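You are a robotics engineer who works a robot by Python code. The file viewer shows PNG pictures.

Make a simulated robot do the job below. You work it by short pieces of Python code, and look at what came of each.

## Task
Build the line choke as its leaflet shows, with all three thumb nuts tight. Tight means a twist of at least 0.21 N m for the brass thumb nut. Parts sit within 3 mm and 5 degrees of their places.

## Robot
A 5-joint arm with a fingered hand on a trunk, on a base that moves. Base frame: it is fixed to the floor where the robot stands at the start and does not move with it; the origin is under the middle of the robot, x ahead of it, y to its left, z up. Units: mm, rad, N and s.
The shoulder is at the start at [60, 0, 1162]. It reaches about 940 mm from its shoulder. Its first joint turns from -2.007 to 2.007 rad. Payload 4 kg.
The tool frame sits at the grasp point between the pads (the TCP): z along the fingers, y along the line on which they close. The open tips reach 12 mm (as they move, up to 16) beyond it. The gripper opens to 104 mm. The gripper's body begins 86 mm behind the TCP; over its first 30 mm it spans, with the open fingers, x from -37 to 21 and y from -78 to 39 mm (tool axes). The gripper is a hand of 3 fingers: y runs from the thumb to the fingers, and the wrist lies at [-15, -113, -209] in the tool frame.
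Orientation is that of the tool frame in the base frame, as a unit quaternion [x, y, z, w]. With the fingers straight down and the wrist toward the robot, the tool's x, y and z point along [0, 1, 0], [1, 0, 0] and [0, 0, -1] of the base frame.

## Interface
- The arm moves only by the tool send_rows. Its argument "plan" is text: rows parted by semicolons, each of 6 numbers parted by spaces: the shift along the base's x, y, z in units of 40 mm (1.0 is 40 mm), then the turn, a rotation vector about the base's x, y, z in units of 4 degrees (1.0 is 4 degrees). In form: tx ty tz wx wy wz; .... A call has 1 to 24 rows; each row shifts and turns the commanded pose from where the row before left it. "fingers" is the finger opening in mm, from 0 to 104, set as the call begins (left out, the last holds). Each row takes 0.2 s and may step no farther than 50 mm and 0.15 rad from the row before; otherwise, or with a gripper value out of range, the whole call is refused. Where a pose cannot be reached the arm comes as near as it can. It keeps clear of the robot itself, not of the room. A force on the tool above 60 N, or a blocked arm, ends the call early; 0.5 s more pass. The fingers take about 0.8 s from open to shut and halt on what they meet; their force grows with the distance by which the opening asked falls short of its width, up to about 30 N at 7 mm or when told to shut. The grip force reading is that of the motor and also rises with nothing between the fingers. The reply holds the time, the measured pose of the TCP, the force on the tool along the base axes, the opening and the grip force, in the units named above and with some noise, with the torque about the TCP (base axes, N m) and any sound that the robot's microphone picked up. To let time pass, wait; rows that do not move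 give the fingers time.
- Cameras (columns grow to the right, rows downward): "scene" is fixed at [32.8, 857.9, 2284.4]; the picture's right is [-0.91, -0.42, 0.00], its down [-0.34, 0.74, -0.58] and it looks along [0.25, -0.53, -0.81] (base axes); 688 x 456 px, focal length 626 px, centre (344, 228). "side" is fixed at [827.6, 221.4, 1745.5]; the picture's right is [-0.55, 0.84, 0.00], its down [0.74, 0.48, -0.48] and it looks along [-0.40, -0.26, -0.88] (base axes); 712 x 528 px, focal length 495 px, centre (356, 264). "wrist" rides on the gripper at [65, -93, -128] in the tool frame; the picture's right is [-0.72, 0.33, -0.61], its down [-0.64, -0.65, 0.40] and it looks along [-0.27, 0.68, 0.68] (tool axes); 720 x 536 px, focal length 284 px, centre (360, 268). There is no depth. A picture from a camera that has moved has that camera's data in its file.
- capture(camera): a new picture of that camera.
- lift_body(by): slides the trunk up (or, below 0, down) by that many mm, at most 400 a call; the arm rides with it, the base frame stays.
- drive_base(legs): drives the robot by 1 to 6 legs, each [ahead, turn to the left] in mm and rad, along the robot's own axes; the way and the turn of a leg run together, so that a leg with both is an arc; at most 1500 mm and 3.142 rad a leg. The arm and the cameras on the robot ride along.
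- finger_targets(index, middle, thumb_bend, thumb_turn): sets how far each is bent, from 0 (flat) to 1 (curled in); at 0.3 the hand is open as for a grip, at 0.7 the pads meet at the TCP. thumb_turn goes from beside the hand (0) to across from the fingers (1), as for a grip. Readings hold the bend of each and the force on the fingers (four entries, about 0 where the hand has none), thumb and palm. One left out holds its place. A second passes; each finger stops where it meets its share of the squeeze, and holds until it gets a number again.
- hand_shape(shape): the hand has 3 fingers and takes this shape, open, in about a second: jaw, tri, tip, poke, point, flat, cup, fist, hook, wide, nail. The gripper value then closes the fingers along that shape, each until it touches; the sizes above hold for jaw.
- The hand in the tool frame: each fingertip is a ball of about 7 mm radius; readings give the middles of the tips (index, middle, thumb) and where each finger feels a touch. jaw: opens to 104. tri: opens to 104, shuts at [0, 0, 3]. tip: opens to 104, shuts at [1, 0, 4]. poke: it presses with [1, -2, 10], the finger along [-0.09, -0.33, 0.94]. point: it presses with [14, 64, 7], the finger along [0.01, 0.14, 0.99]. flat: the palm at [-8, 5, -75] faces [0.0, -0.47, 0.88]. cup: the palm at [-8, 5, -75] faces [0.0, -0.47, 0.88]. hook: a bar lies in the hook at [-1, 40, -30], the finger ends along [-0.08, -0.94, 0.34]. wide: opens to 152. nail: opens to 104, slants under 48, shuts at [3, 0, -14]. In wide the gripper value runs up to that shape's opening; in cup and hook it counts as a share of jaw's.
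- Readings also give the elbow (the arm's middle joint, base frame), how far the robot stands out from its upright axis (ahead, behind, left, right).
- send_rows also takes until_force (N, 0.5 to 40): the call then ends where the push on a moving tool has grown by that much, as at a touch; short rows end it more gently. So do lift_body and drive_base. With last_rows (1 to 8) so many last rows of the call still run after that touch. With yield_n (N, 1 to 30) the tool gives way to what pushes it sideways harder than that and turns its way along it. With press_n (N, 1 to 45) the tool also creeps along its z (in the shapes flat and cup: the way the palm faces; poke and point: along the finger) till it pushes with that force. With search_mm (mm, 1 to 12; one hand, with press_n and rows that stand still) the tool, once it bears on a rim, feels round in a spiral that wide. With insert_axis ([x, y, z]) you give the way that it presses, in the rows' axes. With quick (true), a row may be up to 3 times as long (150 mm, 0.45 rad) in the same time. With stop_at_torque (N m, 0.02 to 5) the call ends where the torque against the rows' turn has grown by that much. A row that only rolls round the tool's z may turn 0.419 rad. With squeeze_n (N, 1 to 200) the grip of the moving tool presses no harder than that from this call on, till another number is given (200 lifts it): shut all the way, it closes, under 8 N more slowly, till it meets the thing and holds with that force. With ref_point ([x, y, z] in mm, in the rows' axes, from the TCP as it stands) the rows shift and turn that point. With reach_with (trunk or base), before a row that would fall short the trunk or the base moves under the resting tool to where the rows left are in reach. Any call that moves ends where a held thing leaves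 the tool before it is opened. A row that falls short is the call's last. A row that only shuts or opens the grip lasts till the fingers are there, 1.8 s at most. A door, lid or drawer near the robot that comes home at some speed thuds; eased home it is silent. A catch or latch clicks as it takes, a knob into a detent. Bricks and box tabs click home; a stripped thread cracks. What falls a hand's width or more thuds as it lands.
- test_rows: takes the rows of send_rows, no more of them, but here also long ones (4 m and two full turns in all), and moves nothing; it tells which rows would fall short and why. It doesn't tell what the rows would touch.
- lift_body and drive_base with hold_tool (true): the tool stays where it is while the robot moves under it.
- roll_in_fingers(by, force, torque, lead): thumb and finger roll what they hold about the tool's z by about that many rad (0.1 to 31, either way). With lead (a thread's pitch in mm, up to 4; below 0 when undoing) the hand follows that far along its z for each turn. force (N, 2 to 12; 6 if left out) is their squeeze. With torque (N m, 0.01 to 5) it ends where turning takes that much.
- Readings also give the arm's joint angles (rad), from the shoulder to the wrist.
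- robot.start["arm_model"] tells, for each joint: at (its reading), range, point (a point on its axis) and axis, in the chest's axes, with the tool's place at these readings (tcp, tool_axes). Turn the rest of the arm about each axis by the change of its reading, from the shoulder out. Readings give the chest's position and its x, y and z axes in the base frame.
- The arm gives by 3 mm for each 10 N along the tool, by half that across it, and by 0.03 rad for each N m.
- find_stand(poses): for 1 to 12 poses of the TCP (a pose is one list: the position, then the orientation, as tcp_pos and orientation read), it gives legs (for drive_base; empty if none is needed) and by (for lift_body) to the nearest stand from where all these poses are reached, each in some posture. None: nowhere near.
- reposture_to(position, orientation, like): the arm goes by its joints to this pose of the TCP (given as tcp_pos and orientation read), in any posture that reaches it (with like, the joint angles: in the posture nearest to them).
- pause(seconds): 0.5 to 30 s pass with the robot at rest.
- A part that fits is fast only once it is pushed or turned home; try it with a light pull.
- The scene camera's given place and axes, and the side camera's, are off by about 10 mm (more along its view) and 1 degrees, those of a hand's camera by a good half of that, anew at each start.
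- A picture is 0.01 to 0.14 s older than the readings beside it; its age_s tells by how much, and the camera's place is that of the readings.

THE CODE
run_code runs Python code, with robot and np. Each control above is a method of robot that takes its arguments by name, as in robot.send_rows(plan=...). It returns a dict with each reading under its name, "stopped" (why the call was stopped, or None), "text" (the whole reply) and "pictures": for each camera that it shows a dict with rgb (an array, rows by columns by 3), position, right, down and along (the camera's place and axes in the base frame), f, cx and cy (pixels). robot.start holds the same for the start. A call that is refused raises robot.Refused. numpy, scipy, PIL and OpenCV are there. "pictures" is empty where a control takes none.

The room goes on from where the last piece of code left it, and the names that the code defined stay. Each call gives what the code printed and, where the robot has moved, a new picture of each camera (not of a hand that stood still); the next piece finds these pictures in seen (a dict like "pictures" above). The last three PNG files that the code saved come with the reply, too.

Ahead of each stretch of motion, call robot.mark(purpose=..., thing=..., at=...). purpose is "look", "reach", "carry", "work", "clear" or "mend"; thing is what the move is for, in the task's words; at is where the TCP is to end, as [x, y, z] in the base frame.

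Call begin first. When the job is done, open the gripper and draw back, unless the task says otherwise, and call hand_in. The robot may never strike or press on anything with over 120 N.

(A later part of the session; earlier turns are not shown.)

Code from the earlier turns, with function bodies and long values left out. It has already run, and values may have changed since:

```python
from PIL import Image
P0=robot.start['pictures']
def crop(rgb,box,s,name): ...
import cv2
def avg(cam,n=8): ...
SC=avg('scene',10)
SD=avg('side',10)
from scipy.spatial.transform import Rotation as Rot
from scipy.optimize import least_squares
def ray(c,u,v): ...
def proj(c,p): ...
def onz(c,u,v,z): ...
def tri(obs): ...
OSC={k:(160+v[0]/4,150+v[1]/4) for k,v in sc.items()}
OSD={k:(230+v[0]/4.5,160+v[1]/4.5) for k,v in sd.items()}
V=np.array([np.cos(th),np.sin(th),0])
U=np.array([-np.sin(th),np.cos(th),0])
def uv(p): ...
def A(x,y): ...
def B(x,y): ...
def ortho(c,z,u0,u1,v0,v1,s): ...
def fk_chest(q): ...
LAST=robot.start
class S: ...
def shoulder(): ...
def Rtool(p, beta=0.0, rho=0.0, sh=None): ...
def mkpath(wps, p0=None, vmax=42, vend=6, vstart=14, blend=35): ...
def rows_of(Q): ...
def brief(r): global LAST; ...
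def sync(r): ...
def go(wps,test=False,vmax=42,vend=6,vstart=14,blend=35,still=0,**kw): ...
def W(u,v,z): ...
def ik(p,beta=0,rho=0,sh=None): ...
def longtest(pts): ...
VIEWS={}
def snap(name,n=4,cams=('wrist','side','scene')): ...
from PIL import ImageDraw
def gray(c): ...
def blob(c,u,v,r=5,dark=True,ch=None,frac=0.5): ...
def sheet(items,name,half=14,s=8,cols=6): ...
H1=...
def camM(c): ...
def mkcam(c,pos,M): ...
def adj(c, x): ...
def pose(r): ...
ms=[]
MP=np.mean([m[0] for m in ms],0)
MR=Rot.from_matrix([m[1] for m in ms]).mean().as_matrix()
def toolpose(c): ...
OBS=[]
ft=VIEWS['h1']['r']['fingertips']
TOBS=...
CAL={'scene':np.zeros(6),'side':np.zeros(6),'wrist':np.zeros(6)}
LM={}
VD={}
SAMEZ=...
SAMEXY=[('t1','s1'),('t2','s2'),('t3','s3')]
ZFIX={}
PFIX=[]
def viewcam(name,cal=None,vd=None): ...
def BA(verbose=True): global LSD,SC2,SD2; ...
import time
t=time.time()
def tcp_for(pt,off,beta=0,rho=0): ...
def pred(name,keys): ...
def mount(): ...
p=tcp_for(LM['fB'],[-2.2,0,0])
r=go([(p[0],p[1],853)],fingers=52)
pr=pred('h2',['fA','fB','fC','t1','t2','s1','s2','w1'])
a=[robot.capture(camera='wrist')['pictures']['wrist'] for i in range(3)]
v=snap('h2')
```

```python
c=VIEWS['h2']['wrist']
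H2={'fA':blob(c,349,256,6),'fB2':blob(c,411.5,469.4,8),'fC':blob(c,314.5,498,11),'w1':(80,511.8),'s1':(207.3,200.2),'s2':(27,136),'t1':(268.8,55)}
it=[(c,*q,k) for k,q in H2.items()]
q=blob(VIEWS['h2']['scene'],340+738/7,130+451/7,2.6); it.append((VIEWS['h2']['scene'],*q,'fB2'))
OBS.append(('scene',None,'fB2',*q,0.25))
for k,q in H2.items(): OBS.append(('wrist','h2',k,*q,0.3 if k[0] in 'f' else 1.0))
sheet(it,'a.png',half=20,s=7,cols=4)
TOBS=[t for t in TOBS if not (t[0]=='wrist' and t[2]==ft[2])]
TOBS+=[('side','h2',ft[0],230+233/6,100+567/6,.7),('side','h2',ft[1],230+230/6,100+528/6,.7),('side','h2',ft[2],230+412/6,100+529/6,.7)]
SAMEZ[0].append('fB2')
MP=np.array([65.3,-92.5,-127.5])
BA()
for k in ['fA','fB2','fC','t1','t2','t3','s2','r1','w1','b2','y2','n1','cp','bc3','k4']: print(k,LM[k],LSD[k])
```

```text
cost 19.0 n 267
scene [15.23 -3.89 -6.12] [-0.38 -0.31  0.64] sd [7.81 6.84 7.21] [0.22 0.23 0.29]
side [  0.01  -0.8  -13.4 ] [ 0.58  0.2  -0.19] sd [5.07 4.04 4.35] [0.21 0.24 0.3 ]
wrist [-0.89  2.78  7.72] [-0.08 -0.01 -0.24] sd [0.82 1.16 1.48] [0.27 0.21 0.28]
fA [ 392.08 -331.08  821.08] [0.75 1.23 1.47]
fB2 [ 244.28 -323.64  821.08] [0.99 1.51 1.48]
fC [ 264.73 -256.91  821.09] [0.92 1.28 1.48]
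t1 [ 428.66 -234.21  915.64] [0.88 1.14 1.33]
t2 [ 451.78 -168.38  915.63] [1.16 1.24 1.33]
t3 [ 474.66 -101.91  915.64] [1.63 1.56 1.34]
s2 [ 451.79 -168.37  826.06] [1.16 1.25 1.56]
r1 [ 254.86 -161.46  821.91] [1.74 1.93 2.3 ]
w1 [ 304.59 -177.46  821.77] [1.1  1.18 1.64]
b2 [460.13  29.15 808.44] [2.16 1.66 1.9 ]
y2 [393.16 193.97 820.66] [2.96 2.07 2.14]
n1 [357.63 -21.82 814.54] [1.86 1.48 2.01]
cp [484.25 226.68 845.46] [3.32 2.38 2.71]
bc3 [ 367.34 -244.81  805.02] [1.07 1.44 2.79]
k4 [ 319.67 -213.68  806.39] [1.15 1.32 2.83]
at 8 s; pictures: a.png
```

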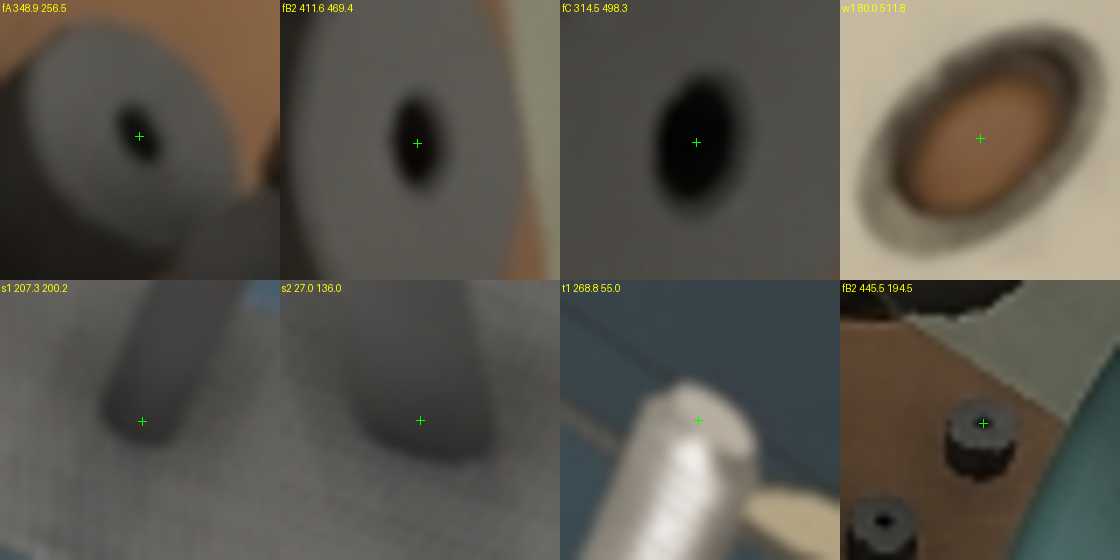

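```python
def patch(c,ctr,half=22,s=10,R=None):
    # top-down view of the plane z=ctr[2] (or the tool plane R); picture right=-u.., up=+v
    ex,ey=(-U,V) if R is None else (-R[:,0],R[:,1])
    a=(np.arange(2*half*s)+.5)/s-half; X,Y=np.meshgrid(a,-a)
    P=np.asarray(ctr,float)+X[...,None]*ex+Y[...,None]*ey; q=proj(c,P).astype(np.float32)
    return np.clip(cv2.remap(np.asarray(c['rgb']).astype(np.float32),q[...,0]-.5,q[...,1]-.5,cv2.INTER_CUBIC),0,255).astype(np.uint8)
def pshow(items,name,half=22,s=10,cols=3,gain=1.0):
    T=2*half*s; rows=(len(items)+cols-1)//cols; im=Image.new('RGB',(T*min(cols,len(items)),T*rows))
    for i,itx in enumerate(items):
        c,ctr,rads,lab=itx[:4]; t=Image.fromarray(np.clip(patch(c,ctr,half,s,itx[4] if len(itx)>4 else None)*gain,0,255).astype(np.uint8)); d=ImageDraw.Draw(t); m=T/2
        for rr in rads:
            for a in range(0,360,15): d.arc([m-rr*s,m-rr*s,m+rr*s,m+rr*s],a,a+5,fill=(0,255,0))
        d.line([m-5,m,m+5,m],fill=(0,255,0)); d.line([m,m-5,m,m+5],fill=(0,255,0)); d.text((3,3),lab,fill=(255,255,0))
        im.paste(t,((i%cols)*T,(i//cols)*T))
    im.save(name)
c1=viewcam('h1')[0]; c2=viewcam('h2')[0]
pshow([(c2,LM['fC'],[3,14],'fC'),(c2,LM['fC']-[0,0,18],[14],'fC-18'),(c2,LM['fA']-[0,0,18],[14],'fA-18'),(c2,LM['w1'],[3,11],'w1'),(c1,LM['t2'],[3],'t2'),(c2,LM['s1'],[3],'s1')],'a.png',gain=1.5)
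```

```text
at 8 s; pictures: a.png
```

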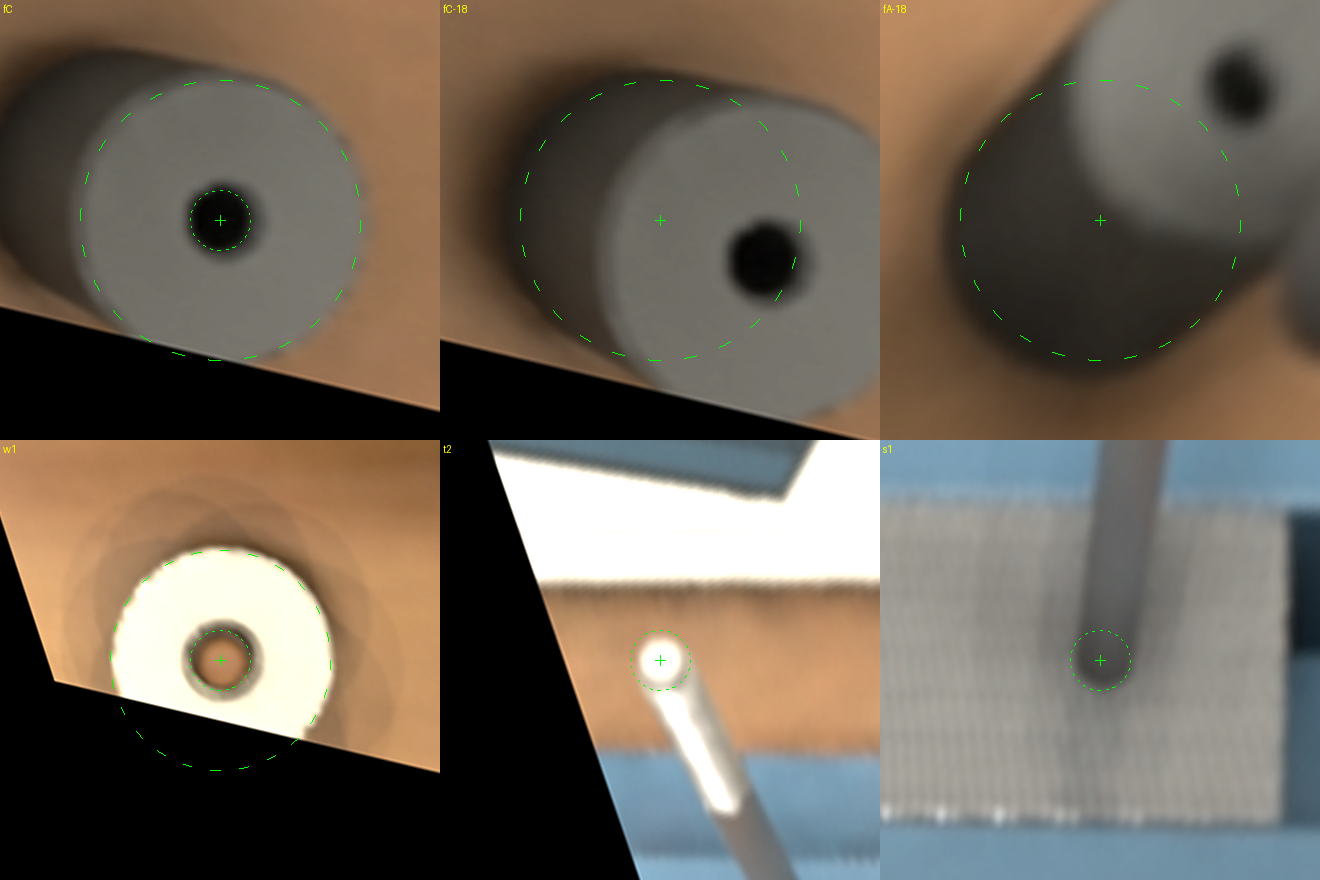

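```python
p=tcp_for(LM['fB2'],[-2.0,0,0]); 
robot.mark(purpose='reach',thing='first core ring',at=[p[0],p[1],818])
r=go([(p[0],p[1],851),(p[0],p[1],836)],blend=15)
v=snap('h3',cams=('wrist','side')); c=viewcam('h3')[0]
print(pred('h3',['fA','fB2','fC']),mount()[-1])
pshow([(c,LM[k],[3.3,15],k) for k in ['fA','fB2','fC']],'a.png',gain=1.5)
```

```text
t 9.7 tcp [245.3, -321.5, 835.1] cmd [ 246.1 -322.7  836. ] F [-1.1, -0.9, 1.0] T [0.05, -0.01, 0.01] w 49.7 g 0.1 stop None
   > joints allow a turn about the tool's z of: [0.0, 0.0]
{'fA': array([247.04, 125.27]), 'fB2': array([346.89, 330.18]), 'fC': array([222.69, 355.58])} [  65.72  -91.02 -127.92]
at 10 s; pictures: scene, wrist, side, a.png
```

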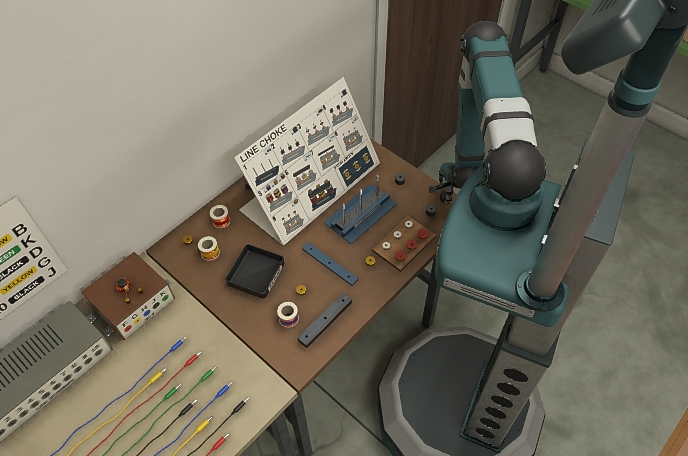

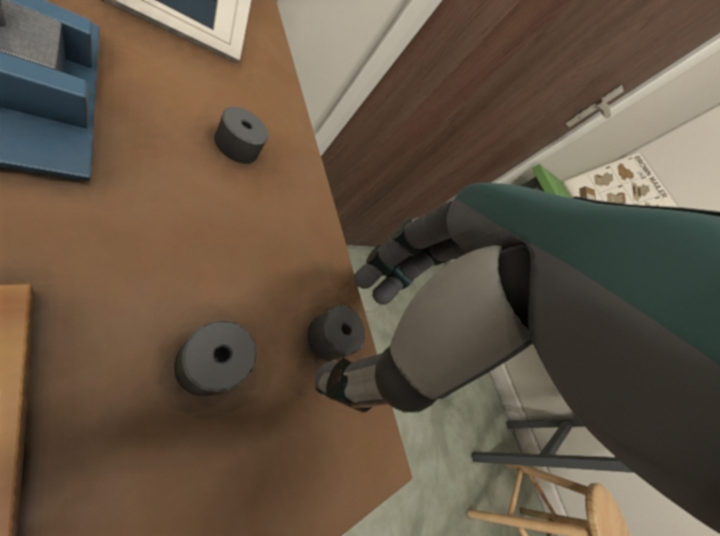

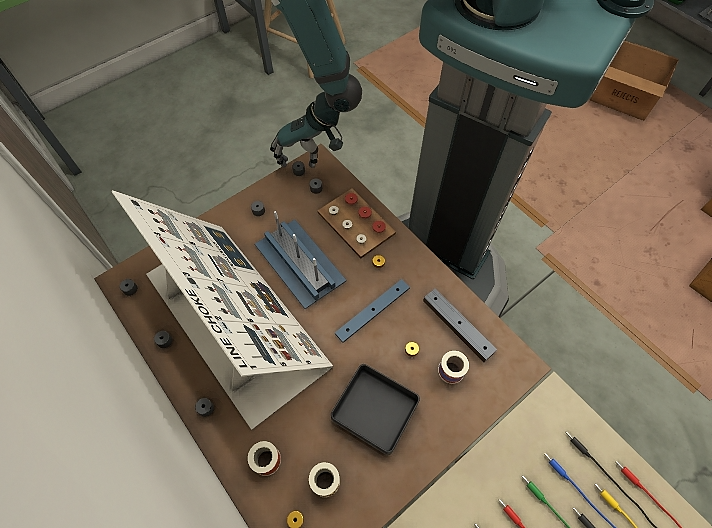

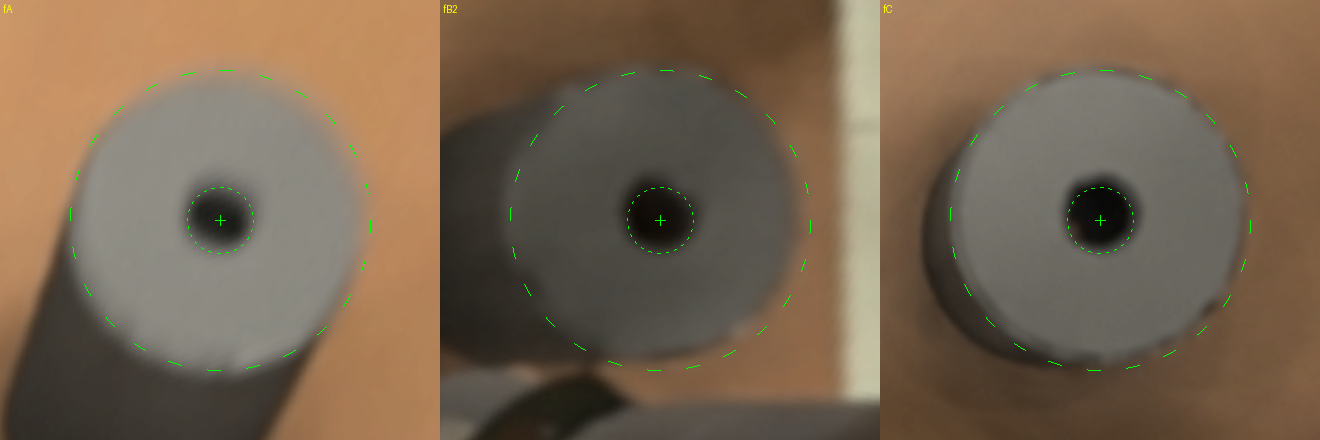

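```python
def addblobs(name,keys,rad=6.0,sig=0.3,dark=True):
    c=viewcam(name)[0]
    for k in keys:
        q=proj(c,LM[k]); d=(LM[k]-c['position'])@c['along']; b=blob(VIEWS[name]['wrist'],*q,r=max(rad*c['f']/d,4),dark=dark)
        print(k,np.array(b),'d',np.array(b)-q); OBS.append(('wrist',name,k,*b,sig))
def cmp():
    for n,v in VIEWS.items():
        p,R=toolpose(v['wrist']); pr,Rr=pose(v['r']); print(n,'cam-cmd',p-v['cmd'][0],np.degrees(Rot.from_matrix(R@v['cmd'][1].T).as_rotvec()),'read-cmd',pr-v['cmd'][0])
addblobs('h3',['fA','fB2','fC']); cmp()
p=tcp_for(LM['fB2'],[-2.0,0,0])
r=go([(p[0],p[1],818.5)],vstart=8,vend=4)
def hold(n=1,**kw):
    r=robot.send_rows(plan='; '.join(['0 0 0 0 0 0']*n),**kw); brief(r); return r
r=hold(1,fingers=0,squeeze_n=20); print(r['text'])
v=snap('g1',cams=('wrist',)); c,p,R=viewcam('g1')
pshow([(c,LM['fB2'],[3.3,15],'fB2')],'a.png',gain=1.5,half=30)
```

```text
fA [246.8  124.93] d [-0.25 -0.34]
fB2 [346.23 329.51] d [-0.65 -0.67]
fC [222.52 354.22] d [-0.17 -1.36]
h1 cam-cmd [ 0.72 -0.96 -0.92] [ 0.15  0.08 -0.03] read-cmd [-0.7 -1.1 -0.8]
h2 cam-cmd [-1.57  1.   -0.21] [-0.05  0.01  0.36] read-cmd [-1.06  1.27 -0.2 ]
h3 cam-cmd [ 0.41 -0.06 -0.35] [-0.04 -0.14  0.15] read-cmd [-0.75  1.21 -0.9 ]
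t 10.6 tcp [246.3, -322.4, 818.1] cmd [ 246.1 -322.7  818.5] F [0.0, 1.1, 0.6] T [-0.02, -0.02, -0.01] w 49.7 g 0.1 stop None
   > joints allow a turn about the tool's z of: [0.0, 0.0]
t 12.3 tcp [246.3, -322.4, 818.2] cmd [ 246.1 -322.7  818.5] F [-0.3, 0.8, -0.4] T [0.0, -0.01, 0.01] w 24.2 g 10.1 stop None
   > mean force: [-0.15, -0.06, 0.15]
   > touch: [[5.3, 14.4, 3.6], [-7.6, 13.0, 3.9], [-0.2, -14.0, 3.3]]
   > joints allow a turn about the tool's z of: [0.0, 0.0]
time_s: 12.3
tcp_pos: [246.3, -322.4, 818.2]
orientation: [0.971, 0.24, 0.0, -0.001]
ft_force: [-0.3, 0.8, -0.4]
mean force: [-0.15, -0.06, 0.15]
ft_torque: [0.0, -0.01, 0.01]
width: 24.2
gripper_force: 10.1
shape: jaw
bend: [0.6, 0.62, 0.61, 1.0]
finger forces: [2.5, 0.8, 0.0, 0.0, 3.3, 0.1]
fingertips: [[6.1, 19.3, 4.0], [-11.2, 18.5, 3.3], [-0.6, -20.2, 2.3]]
touch: [[5.3, 14.4, 3.6], [-7.6, 13.0, 3.9], [-0.2, -14.0, 3.3]]
joint angles: [1.091, 1.419, 0.0, 2.061, 0.0, -0.983, -0.003]
elbow: [219.1, -304.3, 1375.5]
joints allow a turn about the tool's z of: [0.0, 0.0]
trunk travel left (down, up): [-875.0, 115.0]
robot x, y, heading: [-0.5, 1.7, 0.001]
stands out: [288.0, 286.0, 326.0, 382.0]
chest position: [0.2, -0.6, 1358.9]
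chest axes: [[1.0, 0.0, 0.0], [0.0, 1.0, 0.0001], [0.0, -0.0001, 1.0]]
at 12 s; pictures: scene, wrist, side, a.png
```

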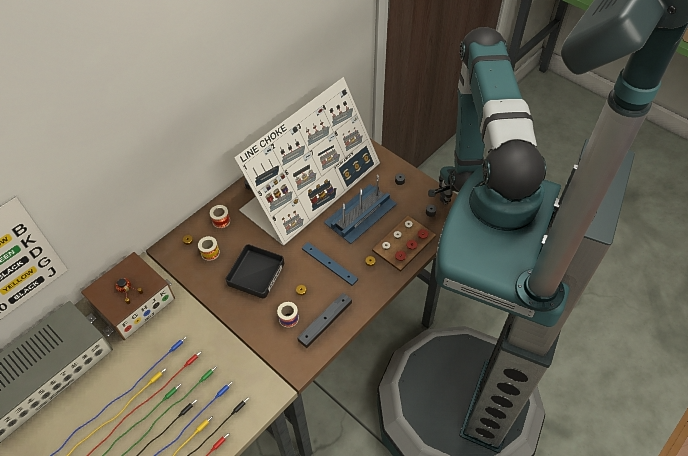

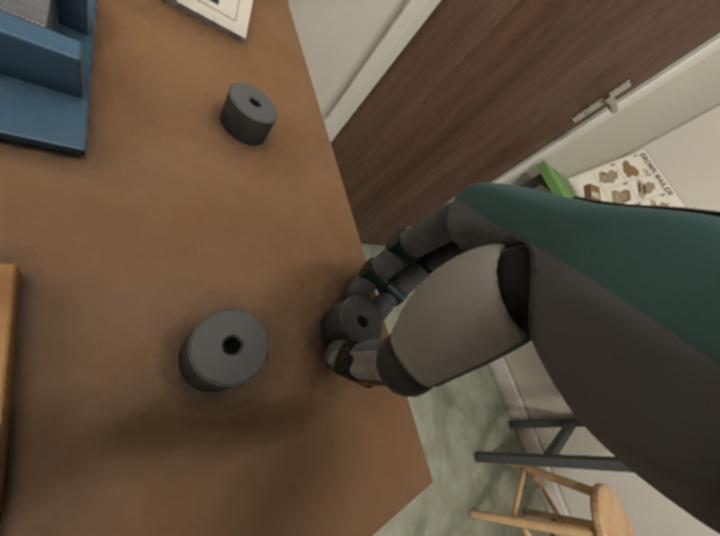

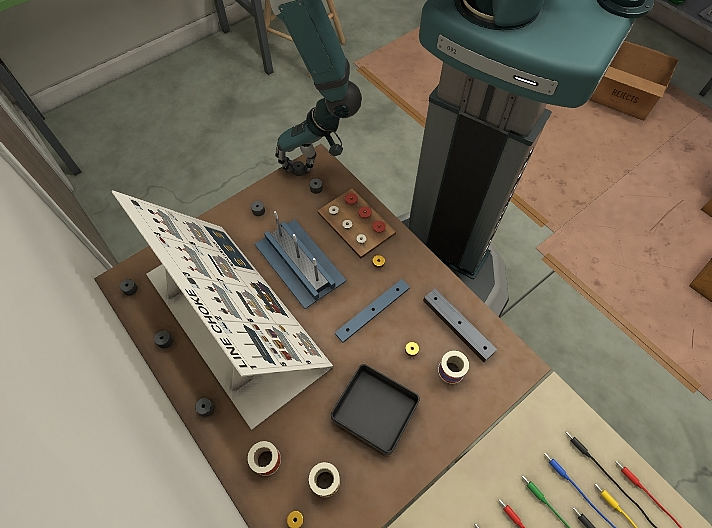

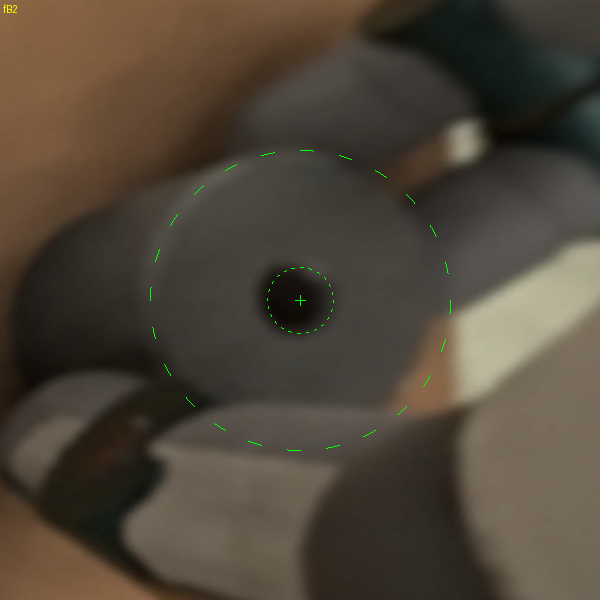

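```python
def toolcam(c): return adj(mkcam(c,MP,MR),CAL['wrist'])
def inhand(name,zt,guess=(-2,0),rad=6.0,dark=True):
    c=toolcam(VIEWS[name]['wrist']); q=proj(c,[guess[0],guess[1],zt]); b=blob(c,*q,r=rad*1.7,dark=dark)
    return onz(c,*b,zt),b
print(inhand('g1',-2.9))
off,b=inhand('g1',-2.9)
p=tcp_for(LM['t1'],[off[0],off[1],0])
robot.mark(purpose='carry',thing='first core ring onto the right rod',at=[p[0],p[1],841])
r=go([(S.p[0],S.p[1],880),(370,-275,958),(p[0],p[1],958)],blend=50,vstart=10)
print(r['finger forces'],r['fingertips'])
v=snap('p1',cams=('wrist','side')); c,pp,R=viewcam('p1'); print(inhand('p1',-2.9))
pshow([(c,LM[k],[2.2,3],k) for k in ['t1','t2','t3','s1','s2']]+[(c,pp+R@off,[3.3,15],'held')],'a.png',gain=1.2,half=20)
crop(v['wrist']['rgb'],(0,0,720,536),2,'b.png')
```

```text
(array([-0.66, -0.89, -2.9 ]), (362.7126062502812, 321.36428194040514))
t 14.8 tcp [429.1, -237.1, 959.0] cmd [ 429.8 -234.2  958. ] F [0.0, -0.2, -0.8] T [0.02, 0.0, 0.0] w 20.8 g 20.4 stop None
   > touch: [[4.6, 14.7, 4.9], [-7.9, 12.5, 2.4], [0.4, -12.6, 2.7]]
   > joints allow a turn about the tool's z of: [0.0, 0.0]
[13.4, 7.8, 0.0, 0.0, 18.2, 0.0] [[6.5, 18.6, 3.5], [-10.5, 17.2, 3.0], [-0.4, -18.9, 2.9]]
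(array([-0.79,  0.3 , -2.9 ]), (363.5645871368103, 319.8258710685888))
at 15 s; pictures: scene, wrist, side, a.png, b.png
```

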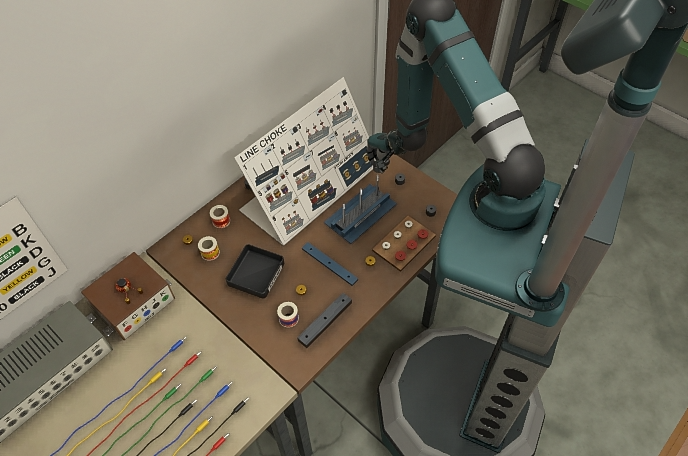

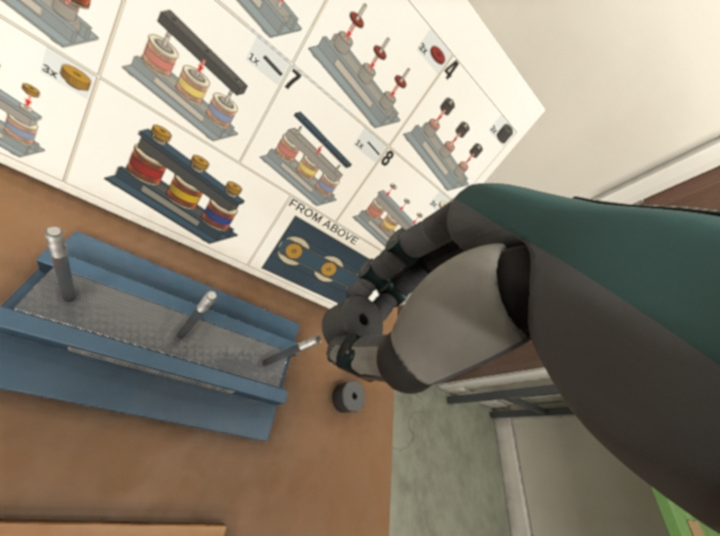

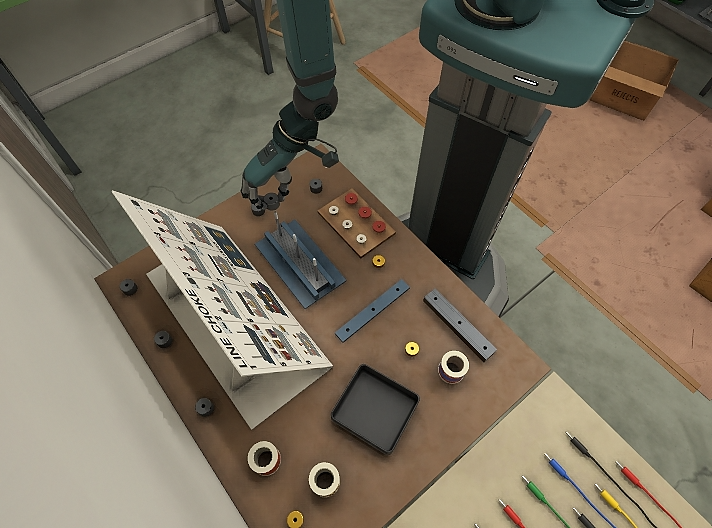

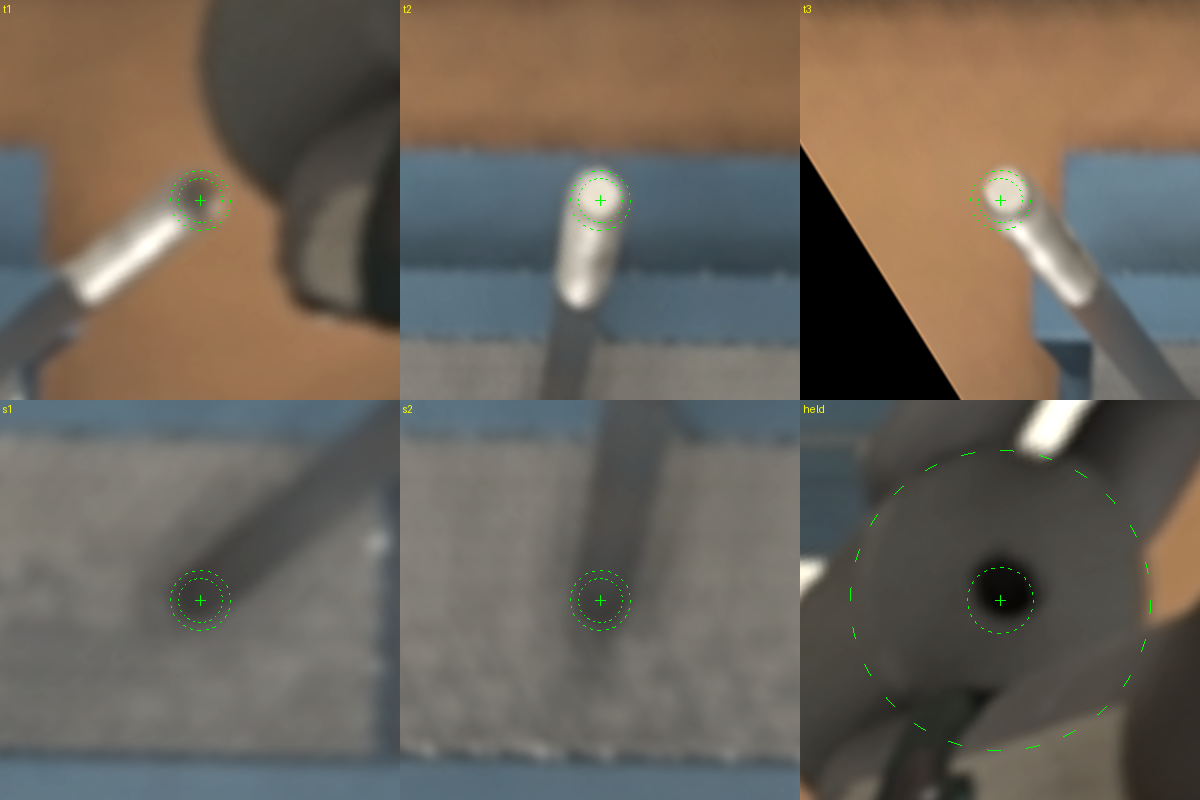

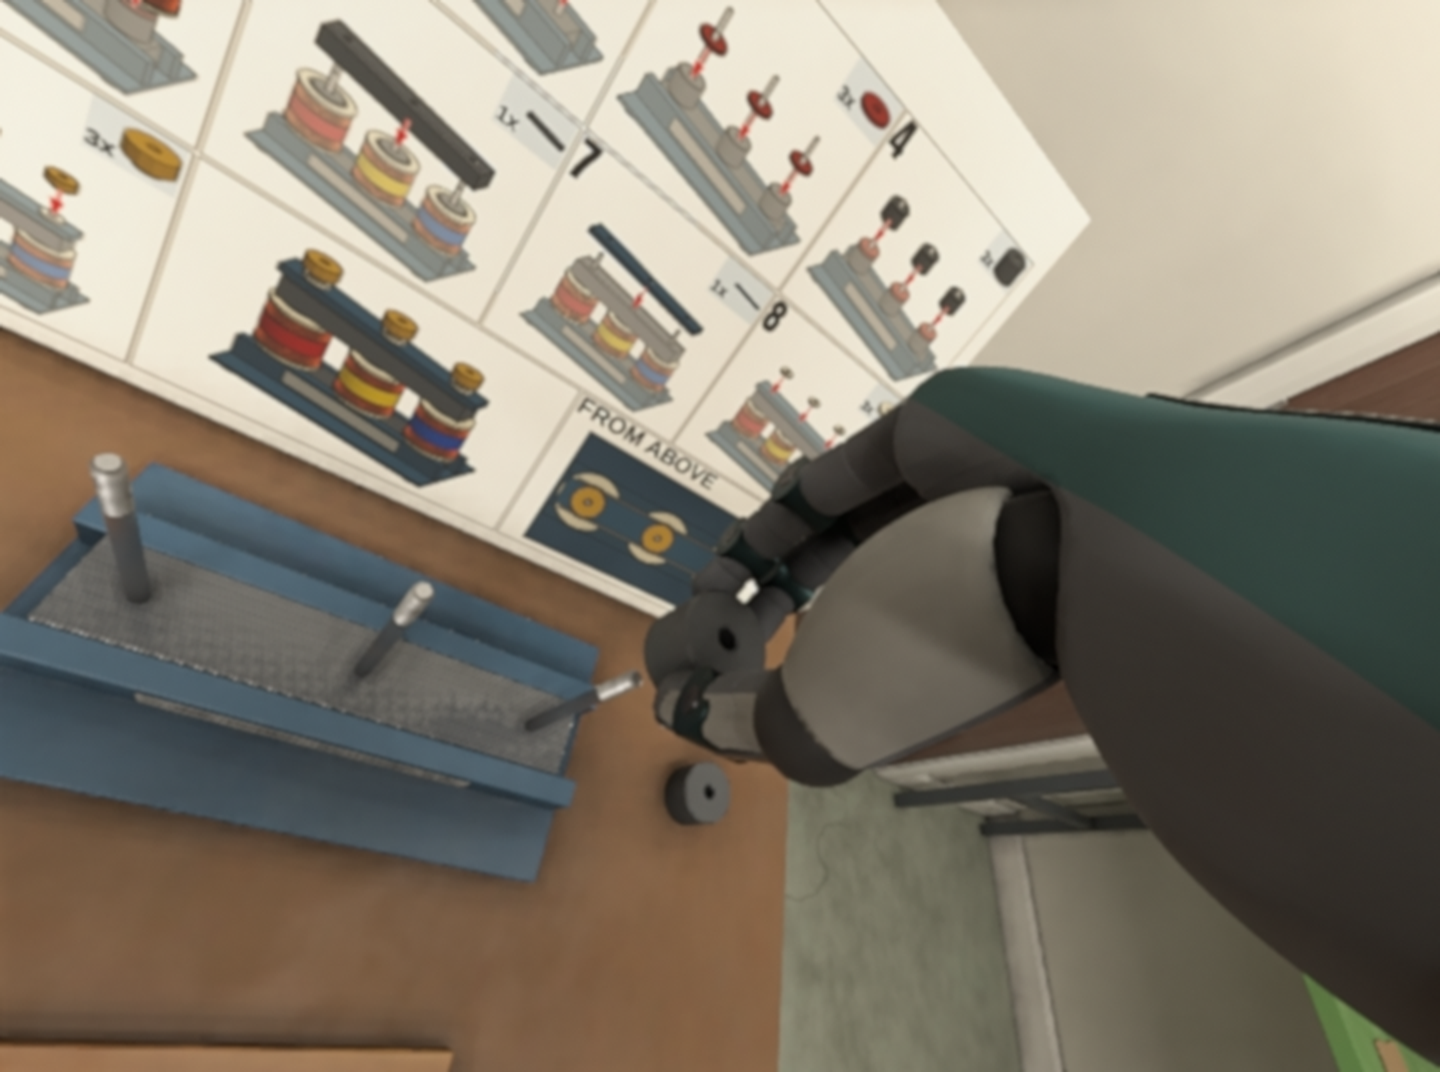

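```python
def addpatch(name,k,dx,dy,sig=0.4):
    c=viewcam(name)[0]; q=proj(c,LM[k]-U*dx+V*dy); OBS.append(('wrist',name,k,*q,sig))
addpatch('p1','t1',-0.1,0.2,0.5); addpatch('p1','t2',0,0.3); addpatch('p1','t3',0.6,0.8)
addblobs('p1',['fA']); addblobs('g1',['fA','fC'])
q=blob(VIEWS['h3']['side'],*proj(SD2,LM['fB2']),r=3); OBS.append(('side',None,'fB2',*q,0.3))
BA(); cmp()
for k in ['fA','fB2','fC','t1','t2','t3','s2','r1','w1']: print(k,LM[k],LSD[k])
c,pp,R=viewcam('p1'); cg,pg,Rg=viewcam('g1'); zt=-(LM['fB2'][2]-pg[2]); off,b=inhand('p1',zt)
print('tool',pp,'off',off,'hole',pp+R@off,'rod',LM['t1'])
r=robot.capture(camera='wrist'); print(r.keys())
```

```text
fA [354.58 396.2 ] d [-0.22 -0.75]
fA [254.96 102.74] d [0.74 1.79]
fC [232.08 345.56] d [ 0.16 -0.48]
cost 23.8 n 305
scene [15.66 -4.05 -6.93] [-0.39 -0.33  0.68] sd [6.35 6.79 4.97] [0.21 0.2  0.16]
side [ -0.11  -1.46 -14.17] [ 0.53  0.2  -0.17] sd [3.44 3.47 2.96] [0.18 0.18 0.18]
wrist [-1.03  3.12  7.32] [ 0.03  0.02 -0.2 ] sd [0.7  0.71 1.25] [0.13 0.17 0.14]
h1 cam-cmd [ 0.72 -0.96 -0.92] [ 0.15  0.08 -0.03] read-cmd [-0.7 -1.1 -0.8]
h2 cam-cmd [-1.57  1.   -0.21] [-0.05  0.01  0.36] read-cmd [-1.06  1.27 -0.2 ]
h3 cam-cmd [ 0.41 -0.06 -0.35] [-0.04 -0.14  0.15] read-cmd [-0.75  1.21 -0.9 ]
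g1 cam-cmd [-0.72 -1.29 -1.13] [ 0.06 -0.05 -0.02] read-cmd [ 0.25  0.31 -0.3 ]
p1 cam-cmd [-0.07 -1.39 -0.62] [-0.06 -0.09 -0.04] read-cmd [-0.67 -2.94  1.  ]
fA [ 392.49 -331.42  820.62] [0.69 1.14 1.35]
fB2 [ 244.39 -323.63  820.63] [0.72 1.11 1.36]
fC [ 264.91 -256.91  820.66] [0.62 0.95 1.36]
t1 [ 428.8  -234.1   915.63] [0.64 1.03 1.28]
t2 [ 451.94 -168.21  915.62] [0.66 1.   1.28]
t3 [ 475.11 -102.38  915.62] [0.78 1.02 1.28]
s2 [ 451.96 -168.22  826.11] [0.67 1.01 1.49]
r1 [ 255.1  -161.45  821.6 ] [1.45 1.67 2.25]
w1 [ 304.81 -177.36  821.56] [0.66 0.86 1.57]
tool [ 429.58 -235.48  957.5 ] off [-0.77  0.12 -2.93] hole [ 429.24 -236.18  960.43] rod [ 428.8  -234.1   915.63]
dict_keys(['stopped', 'text', 'taken', 'pictures'])
at 15 s; pictures: none, as the robot has not moved
```

```python
def circ(ctr,r,ax=(0,0,1),n=72):
    ax=np.array(ax,float); ax/=np.linalg.norm(ax); e1=np.cross(ax,[0.3,1,0.1]); e1/=np.linalg.norm(e1); e2=np.cross(ax,e1)
    a=np.linspace(0,2*np.pi,n,endpoint=False); return np.asarray(ctr,float)+r*(np.cos(a)[:,None]*e1+np.sin(a)[:,None]*e2)
def over(c,ptsets,ctr,half,s,gain=1.5):
    q=proj(c,ctr); x0,y0=int(q[0])-half,int(q[1])-half
    im=Image.fromarray(np.clip(255*(np.clip(np.asarray(c['rgb'],float),0,255)/255)**(1/gain),0,255).astype(np.uint8)).crop((x0,y0,x0+2*half,y0+2*half)).resize((int(2*half*s),int(2*half*s)),Image.BICUBIC); d=ImageDraw.Draw(im)
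    for i,P in enumerate(ptsets):
        for a,b in (proj(c,np.atleast_2d(P))-(x0,y0))*s: d.ellipse([a-1,b-1,a+1,b+1],fill=[(0,255,0),(255,255,0),(0,255,255),(255,0,255)][i%4])
    return im
def side_by(ims,name):
    im=Image.new('RGB',(sum(i.width for i in ims),max(i.height for i in ims))); x=0
    for i in ims: im.paste(i,(x,0)); x+=i.width
    im.save(name)
og,_=inhand('g1',zt); ims=[]
for n,o in (('g1',og),('p1',off)):
    tc=toolcam(VIEWS[n]['wrist']); ims.append(over(tc,[circ(o,15),circ(o+[0,0,18],15),circ(o,3.6)],o+[0,0,7],45,7))
side_by(ims,'a.png')
```

```text
at 15 s; pictures: a.png
```

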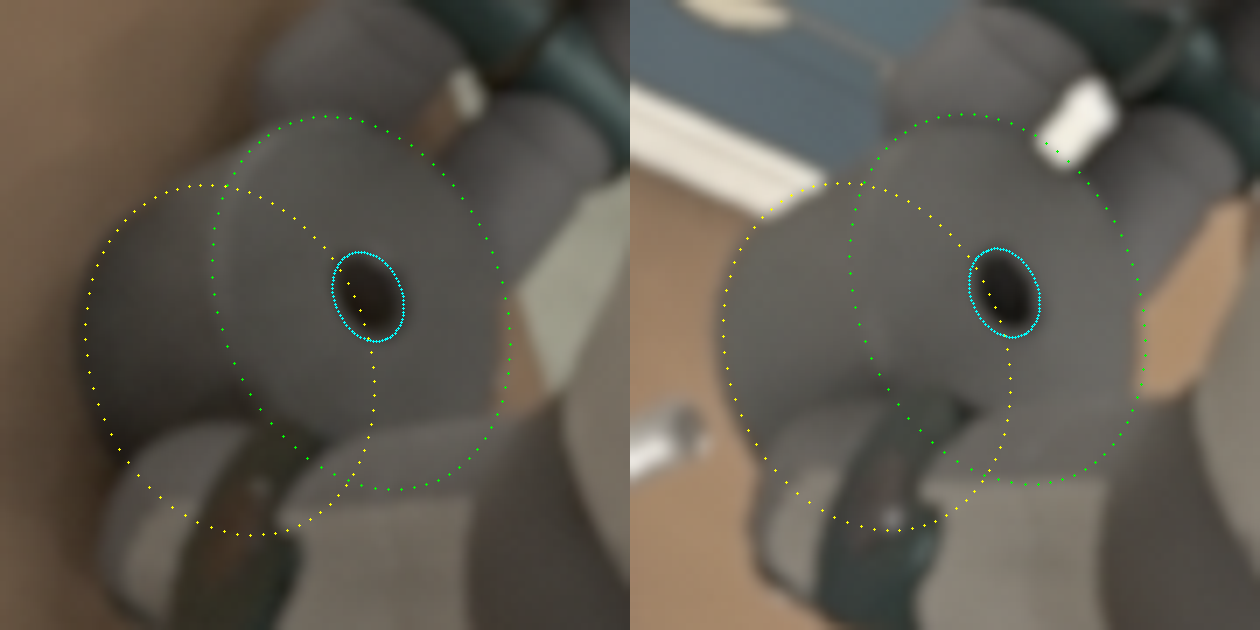

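```python
d=LM['t1']-(pp+R@(off+[0.3,0,0])); tx,ty=S.p[0]+d[0],S.p[1]+d[1]; print(tx,ty)
r=go([(tx,ty,946),(tx,ty,937)],blend=5,vstart=10,vend=5)
r=go([(tx,ty,838)],vmax=5,vstart=3,vend=3,until_force=4)
print(r['finger forces'])
```

```text
429.1669185945598 -232.32894347052226
t 15.8 tcp [428.3, -232.7, 936.2] cmd [ 429.2 -232.3  937. ] F [0.1, 0.5, -0.8] T [0.02, 0.0, -0.01] w 20.8 g 20.0 stop None
   > touch: [[4.5, 15.1, 3.6], [-7.9, 13.1, 3.6], [0.5, -13.3, 3.2]]
   > joints allow a turn about the tool's z of: [0.0, 0.0]
t 17.0 tcp [430.7, -232.8, 932.5] cmd [ 430.7 -232.8  932.5] F [-1.3, -0.3, -0.6] T [-0.02, 0.02, 0.05] w 20.8 g 20.2 stop stopped in row 3: the force on the tool changed by as much as was asked; the commanded pose now lies on the row's line, as far along as the tool got
   > touch: [[4.0, 14.9, 4.4], [-7.5, 13.3, 3.4], [-0.1, -13.8, 3.3]]
   > joints allow a turn about the tool's z of: [0.0, 0.0]
   > stopped in row 3: the force on the tool changed by as much as was asked; the commanded pose now lies on the row's line, as far along as the tool got
[12.7, 8.3, 0.0, 0.0, 18.6, 0.0]
at 17 s; pictures: scene, wrist, side
```

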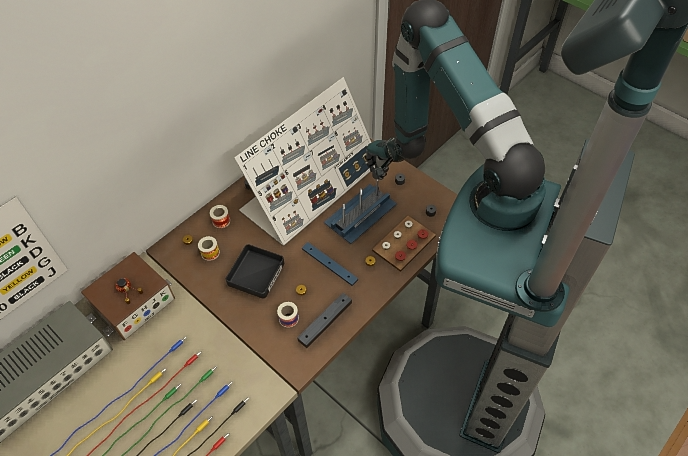

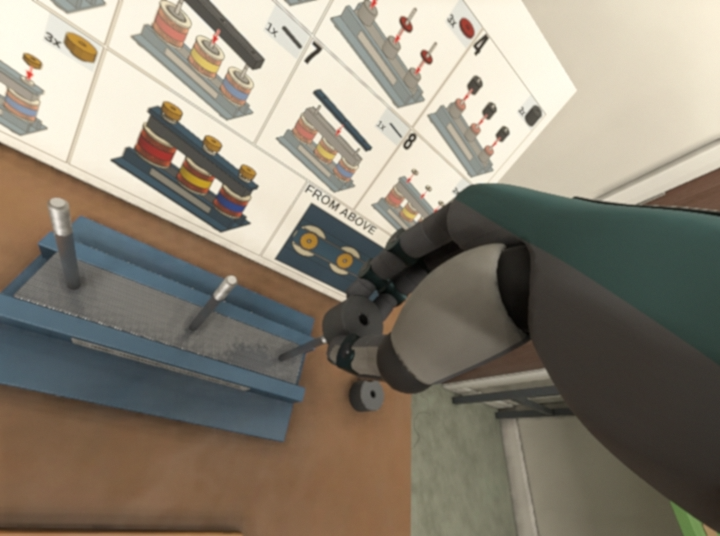

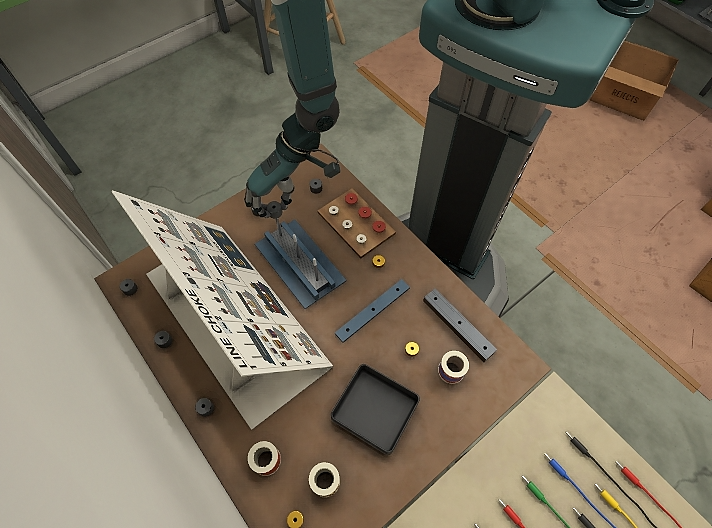

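```python
S.p=np.array([tx,ty,932.0]); S.R=Rtool(S.p)
v=snap('p2',cams=('wrist','side')); c,pp,R=viewcam('p2'); off2,b=inhand('p2',zt)
print(pp,off2,'hole',pp+R@off2,LM['t1'])
pshow([(c,LM[k],[2.2,3],k) for k in ['t2','t3','s1','s2','s3']]+[(c,LM['fA'],[3.3,15],'fA')],'a.png',gain=1.2,half=20)
tc=toolcam(v['wrist'])
rod=np.array([LM['t1']-[0,0,k] for k in range(0,90,2)])
side_by([over(tc,[circ(off2,15),circ(off2+[0,0,18],15),circ(off2,3.6),[off2+[0,0,k] for k in range(18,100,2)]],off2+[0,0,30],60,6),over(adj(v['side'],CAL['side']),[rod,circ(pp+R@off2,15),circ(pp+R@(off2+[0,0,18]),15)],LM['t1'],25,14)],'b.png')
```

```text
[ 429.96 -232.62  932.03] [-0.8   0.07 -2.93] hole [ 429.57 -233.33  934.96] [ 428.8  -234.1   915.63]
at 17 s; pictures: a.png, b.png
```

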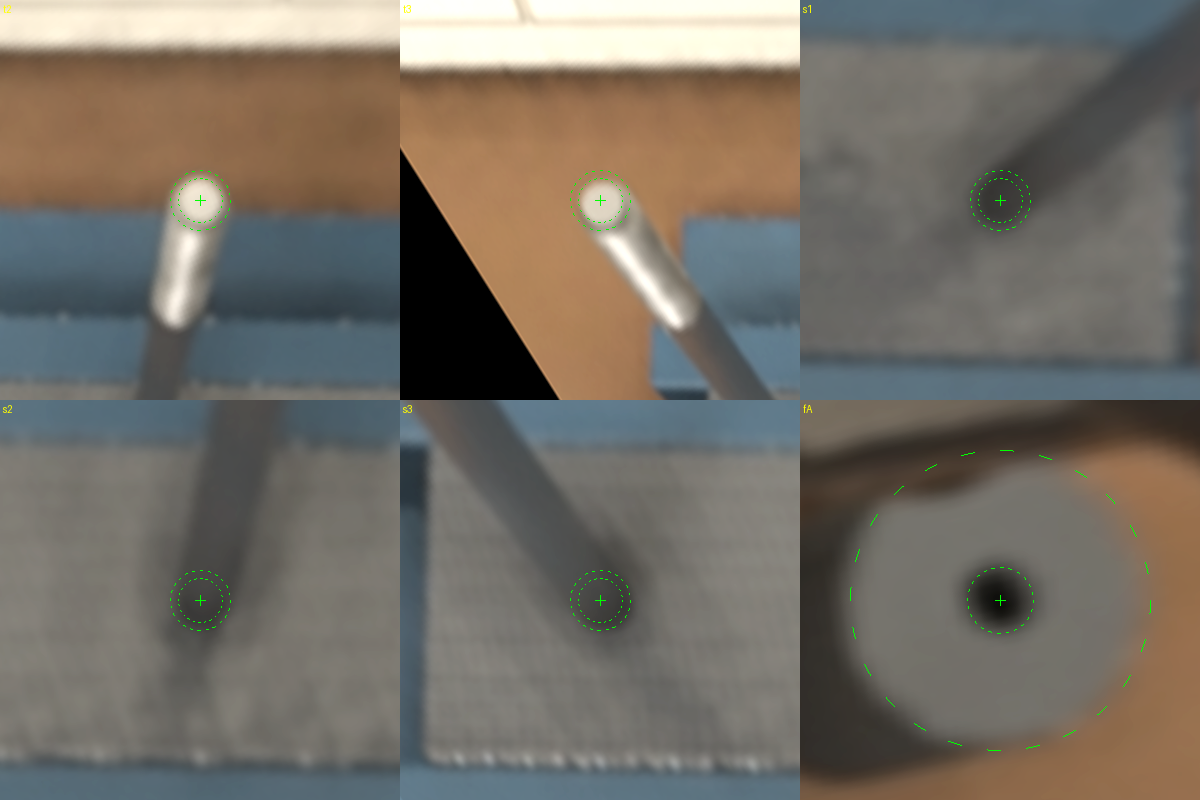

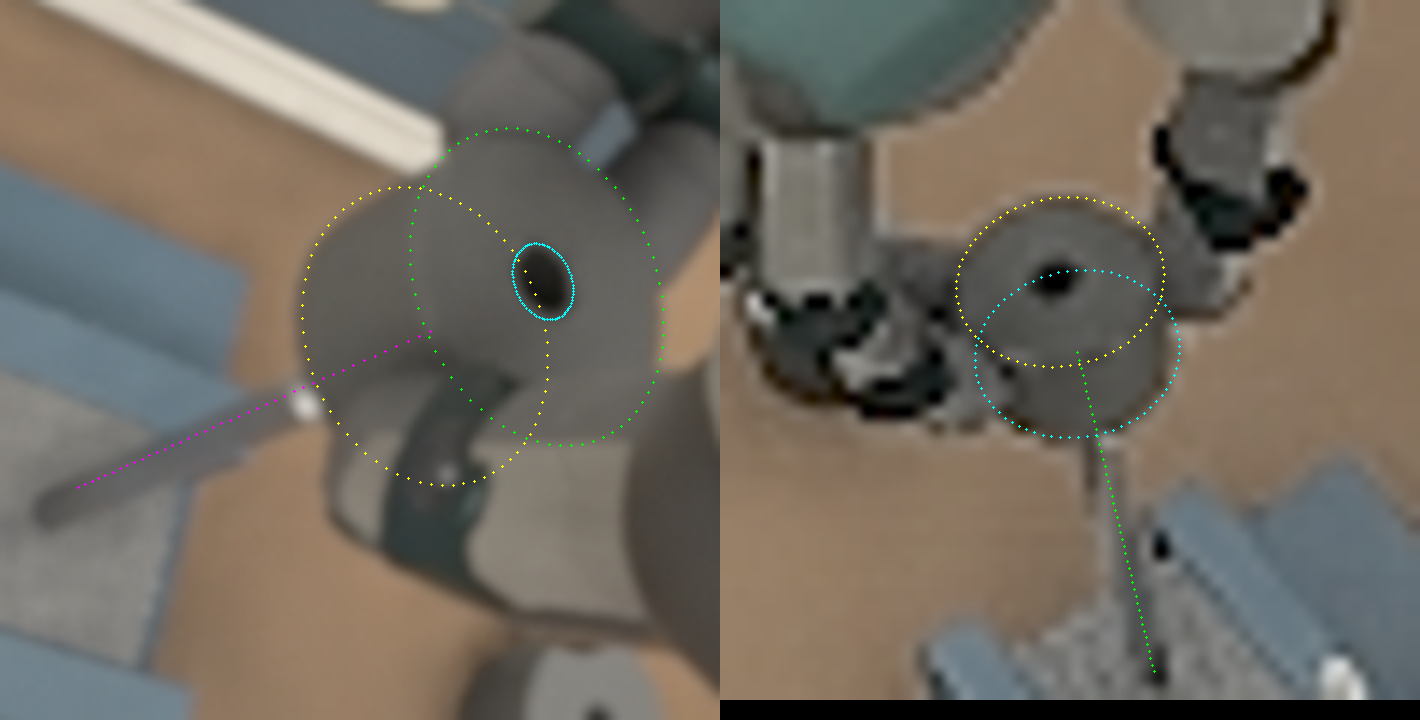

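```python
def sync(r,line=None):
    p=np.array(r['tcp_pos'],float)
    if line is not None:
        D=np.array(line); best=None
        for a,b in zip(D[:-1],D[1:]):
            t=np.clip((p-a)@(b-a)/max((b-a)@(b-a),1e-9),0,1); q=a+t*(b-a)
            if best is None or np.linalg.norm(q-p)<np.linalg.norm(best-p): best=q
        p=best
    S.p=p; S.R=Rtool(p,S.beta,S.rho)
def go(wps,test=False,vmax=42,vend=6,vstart=14,blend=35,still=0,**kw):
    Q=mkpath(wps,vmax=vmax,vend=vend,vstart=vstart,blend=blend); rows,poses=rows_of(Q)
    for i in range(still): rows.append('0 0 0 0 0 0'); poses.append(poses[-1])
    if test:
        print(len(rows),robot.test_rows(plan='; '.join(rows[:24]))['text']); return
    for a in range(0,len(rows),24):
        p0=S.p.copy(); r=robot.send_rows(plan='; '.join(rows[a:a+24]),**kw)
        ps=poses[min(a+24,len(rows))-1]; S.p,S.R,S.beta,S.rho=ps[0].copy(),ps[1],ps[2],ps[3]
        if r['stopped']: sync(r,[p0]+[x[0] for x in poses[a:a+24]])
        brief(r)
        if r['stopped']: break
    return r
def brief(r):
    global LAST; LAST=r
    print('t',r['time_s'],'tcp',r['tcp_pos'],'cmd',S.p.round(1),'F',r['ft_force'],'T',r['ft_torque'],'w',r['width'],'g',r['gripper_force'],r['finger forces'])
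    known=('time_s','tcp_pos','orientation','ft_force','ft_torque','width','gripper_force','shape','bend','finger forces','fingertips','joint angles','elbow','trunk travel','robot x','stands out','chest ','joints allow')
    for l in r['text'].split('\n'):
        if not l.startswith(known): print('   >',l[:300])
tx-=0.7; ty-=0.8
r=go([(tx,ty,932),(tx,ty,918)],vmax=4,vstart=1.5,vend=4,blend=0.3,until_force=5)
if r['stopped']:
    r=hold(2,press_n=6,search_mm=3); print(r['text'])
```

```text
t 18.4 tcp [428.4, -233.1, 919.1] cmd [ 428.5 -233.1  918. ] F [1.0, -1.3, -0.7] T [0.0, -0.02, 0.02] w 20.9 g 20.3 [14.4, 9.7, 0.1, 0.1, 18.0, 0.0]
   > touch: [[3.7, 14.4, 4.1], [-7.7, 13.4, 3.9], [-0.3, -12.3, 2.2]]
at 18 s; pictures: scene, wrist, side
```

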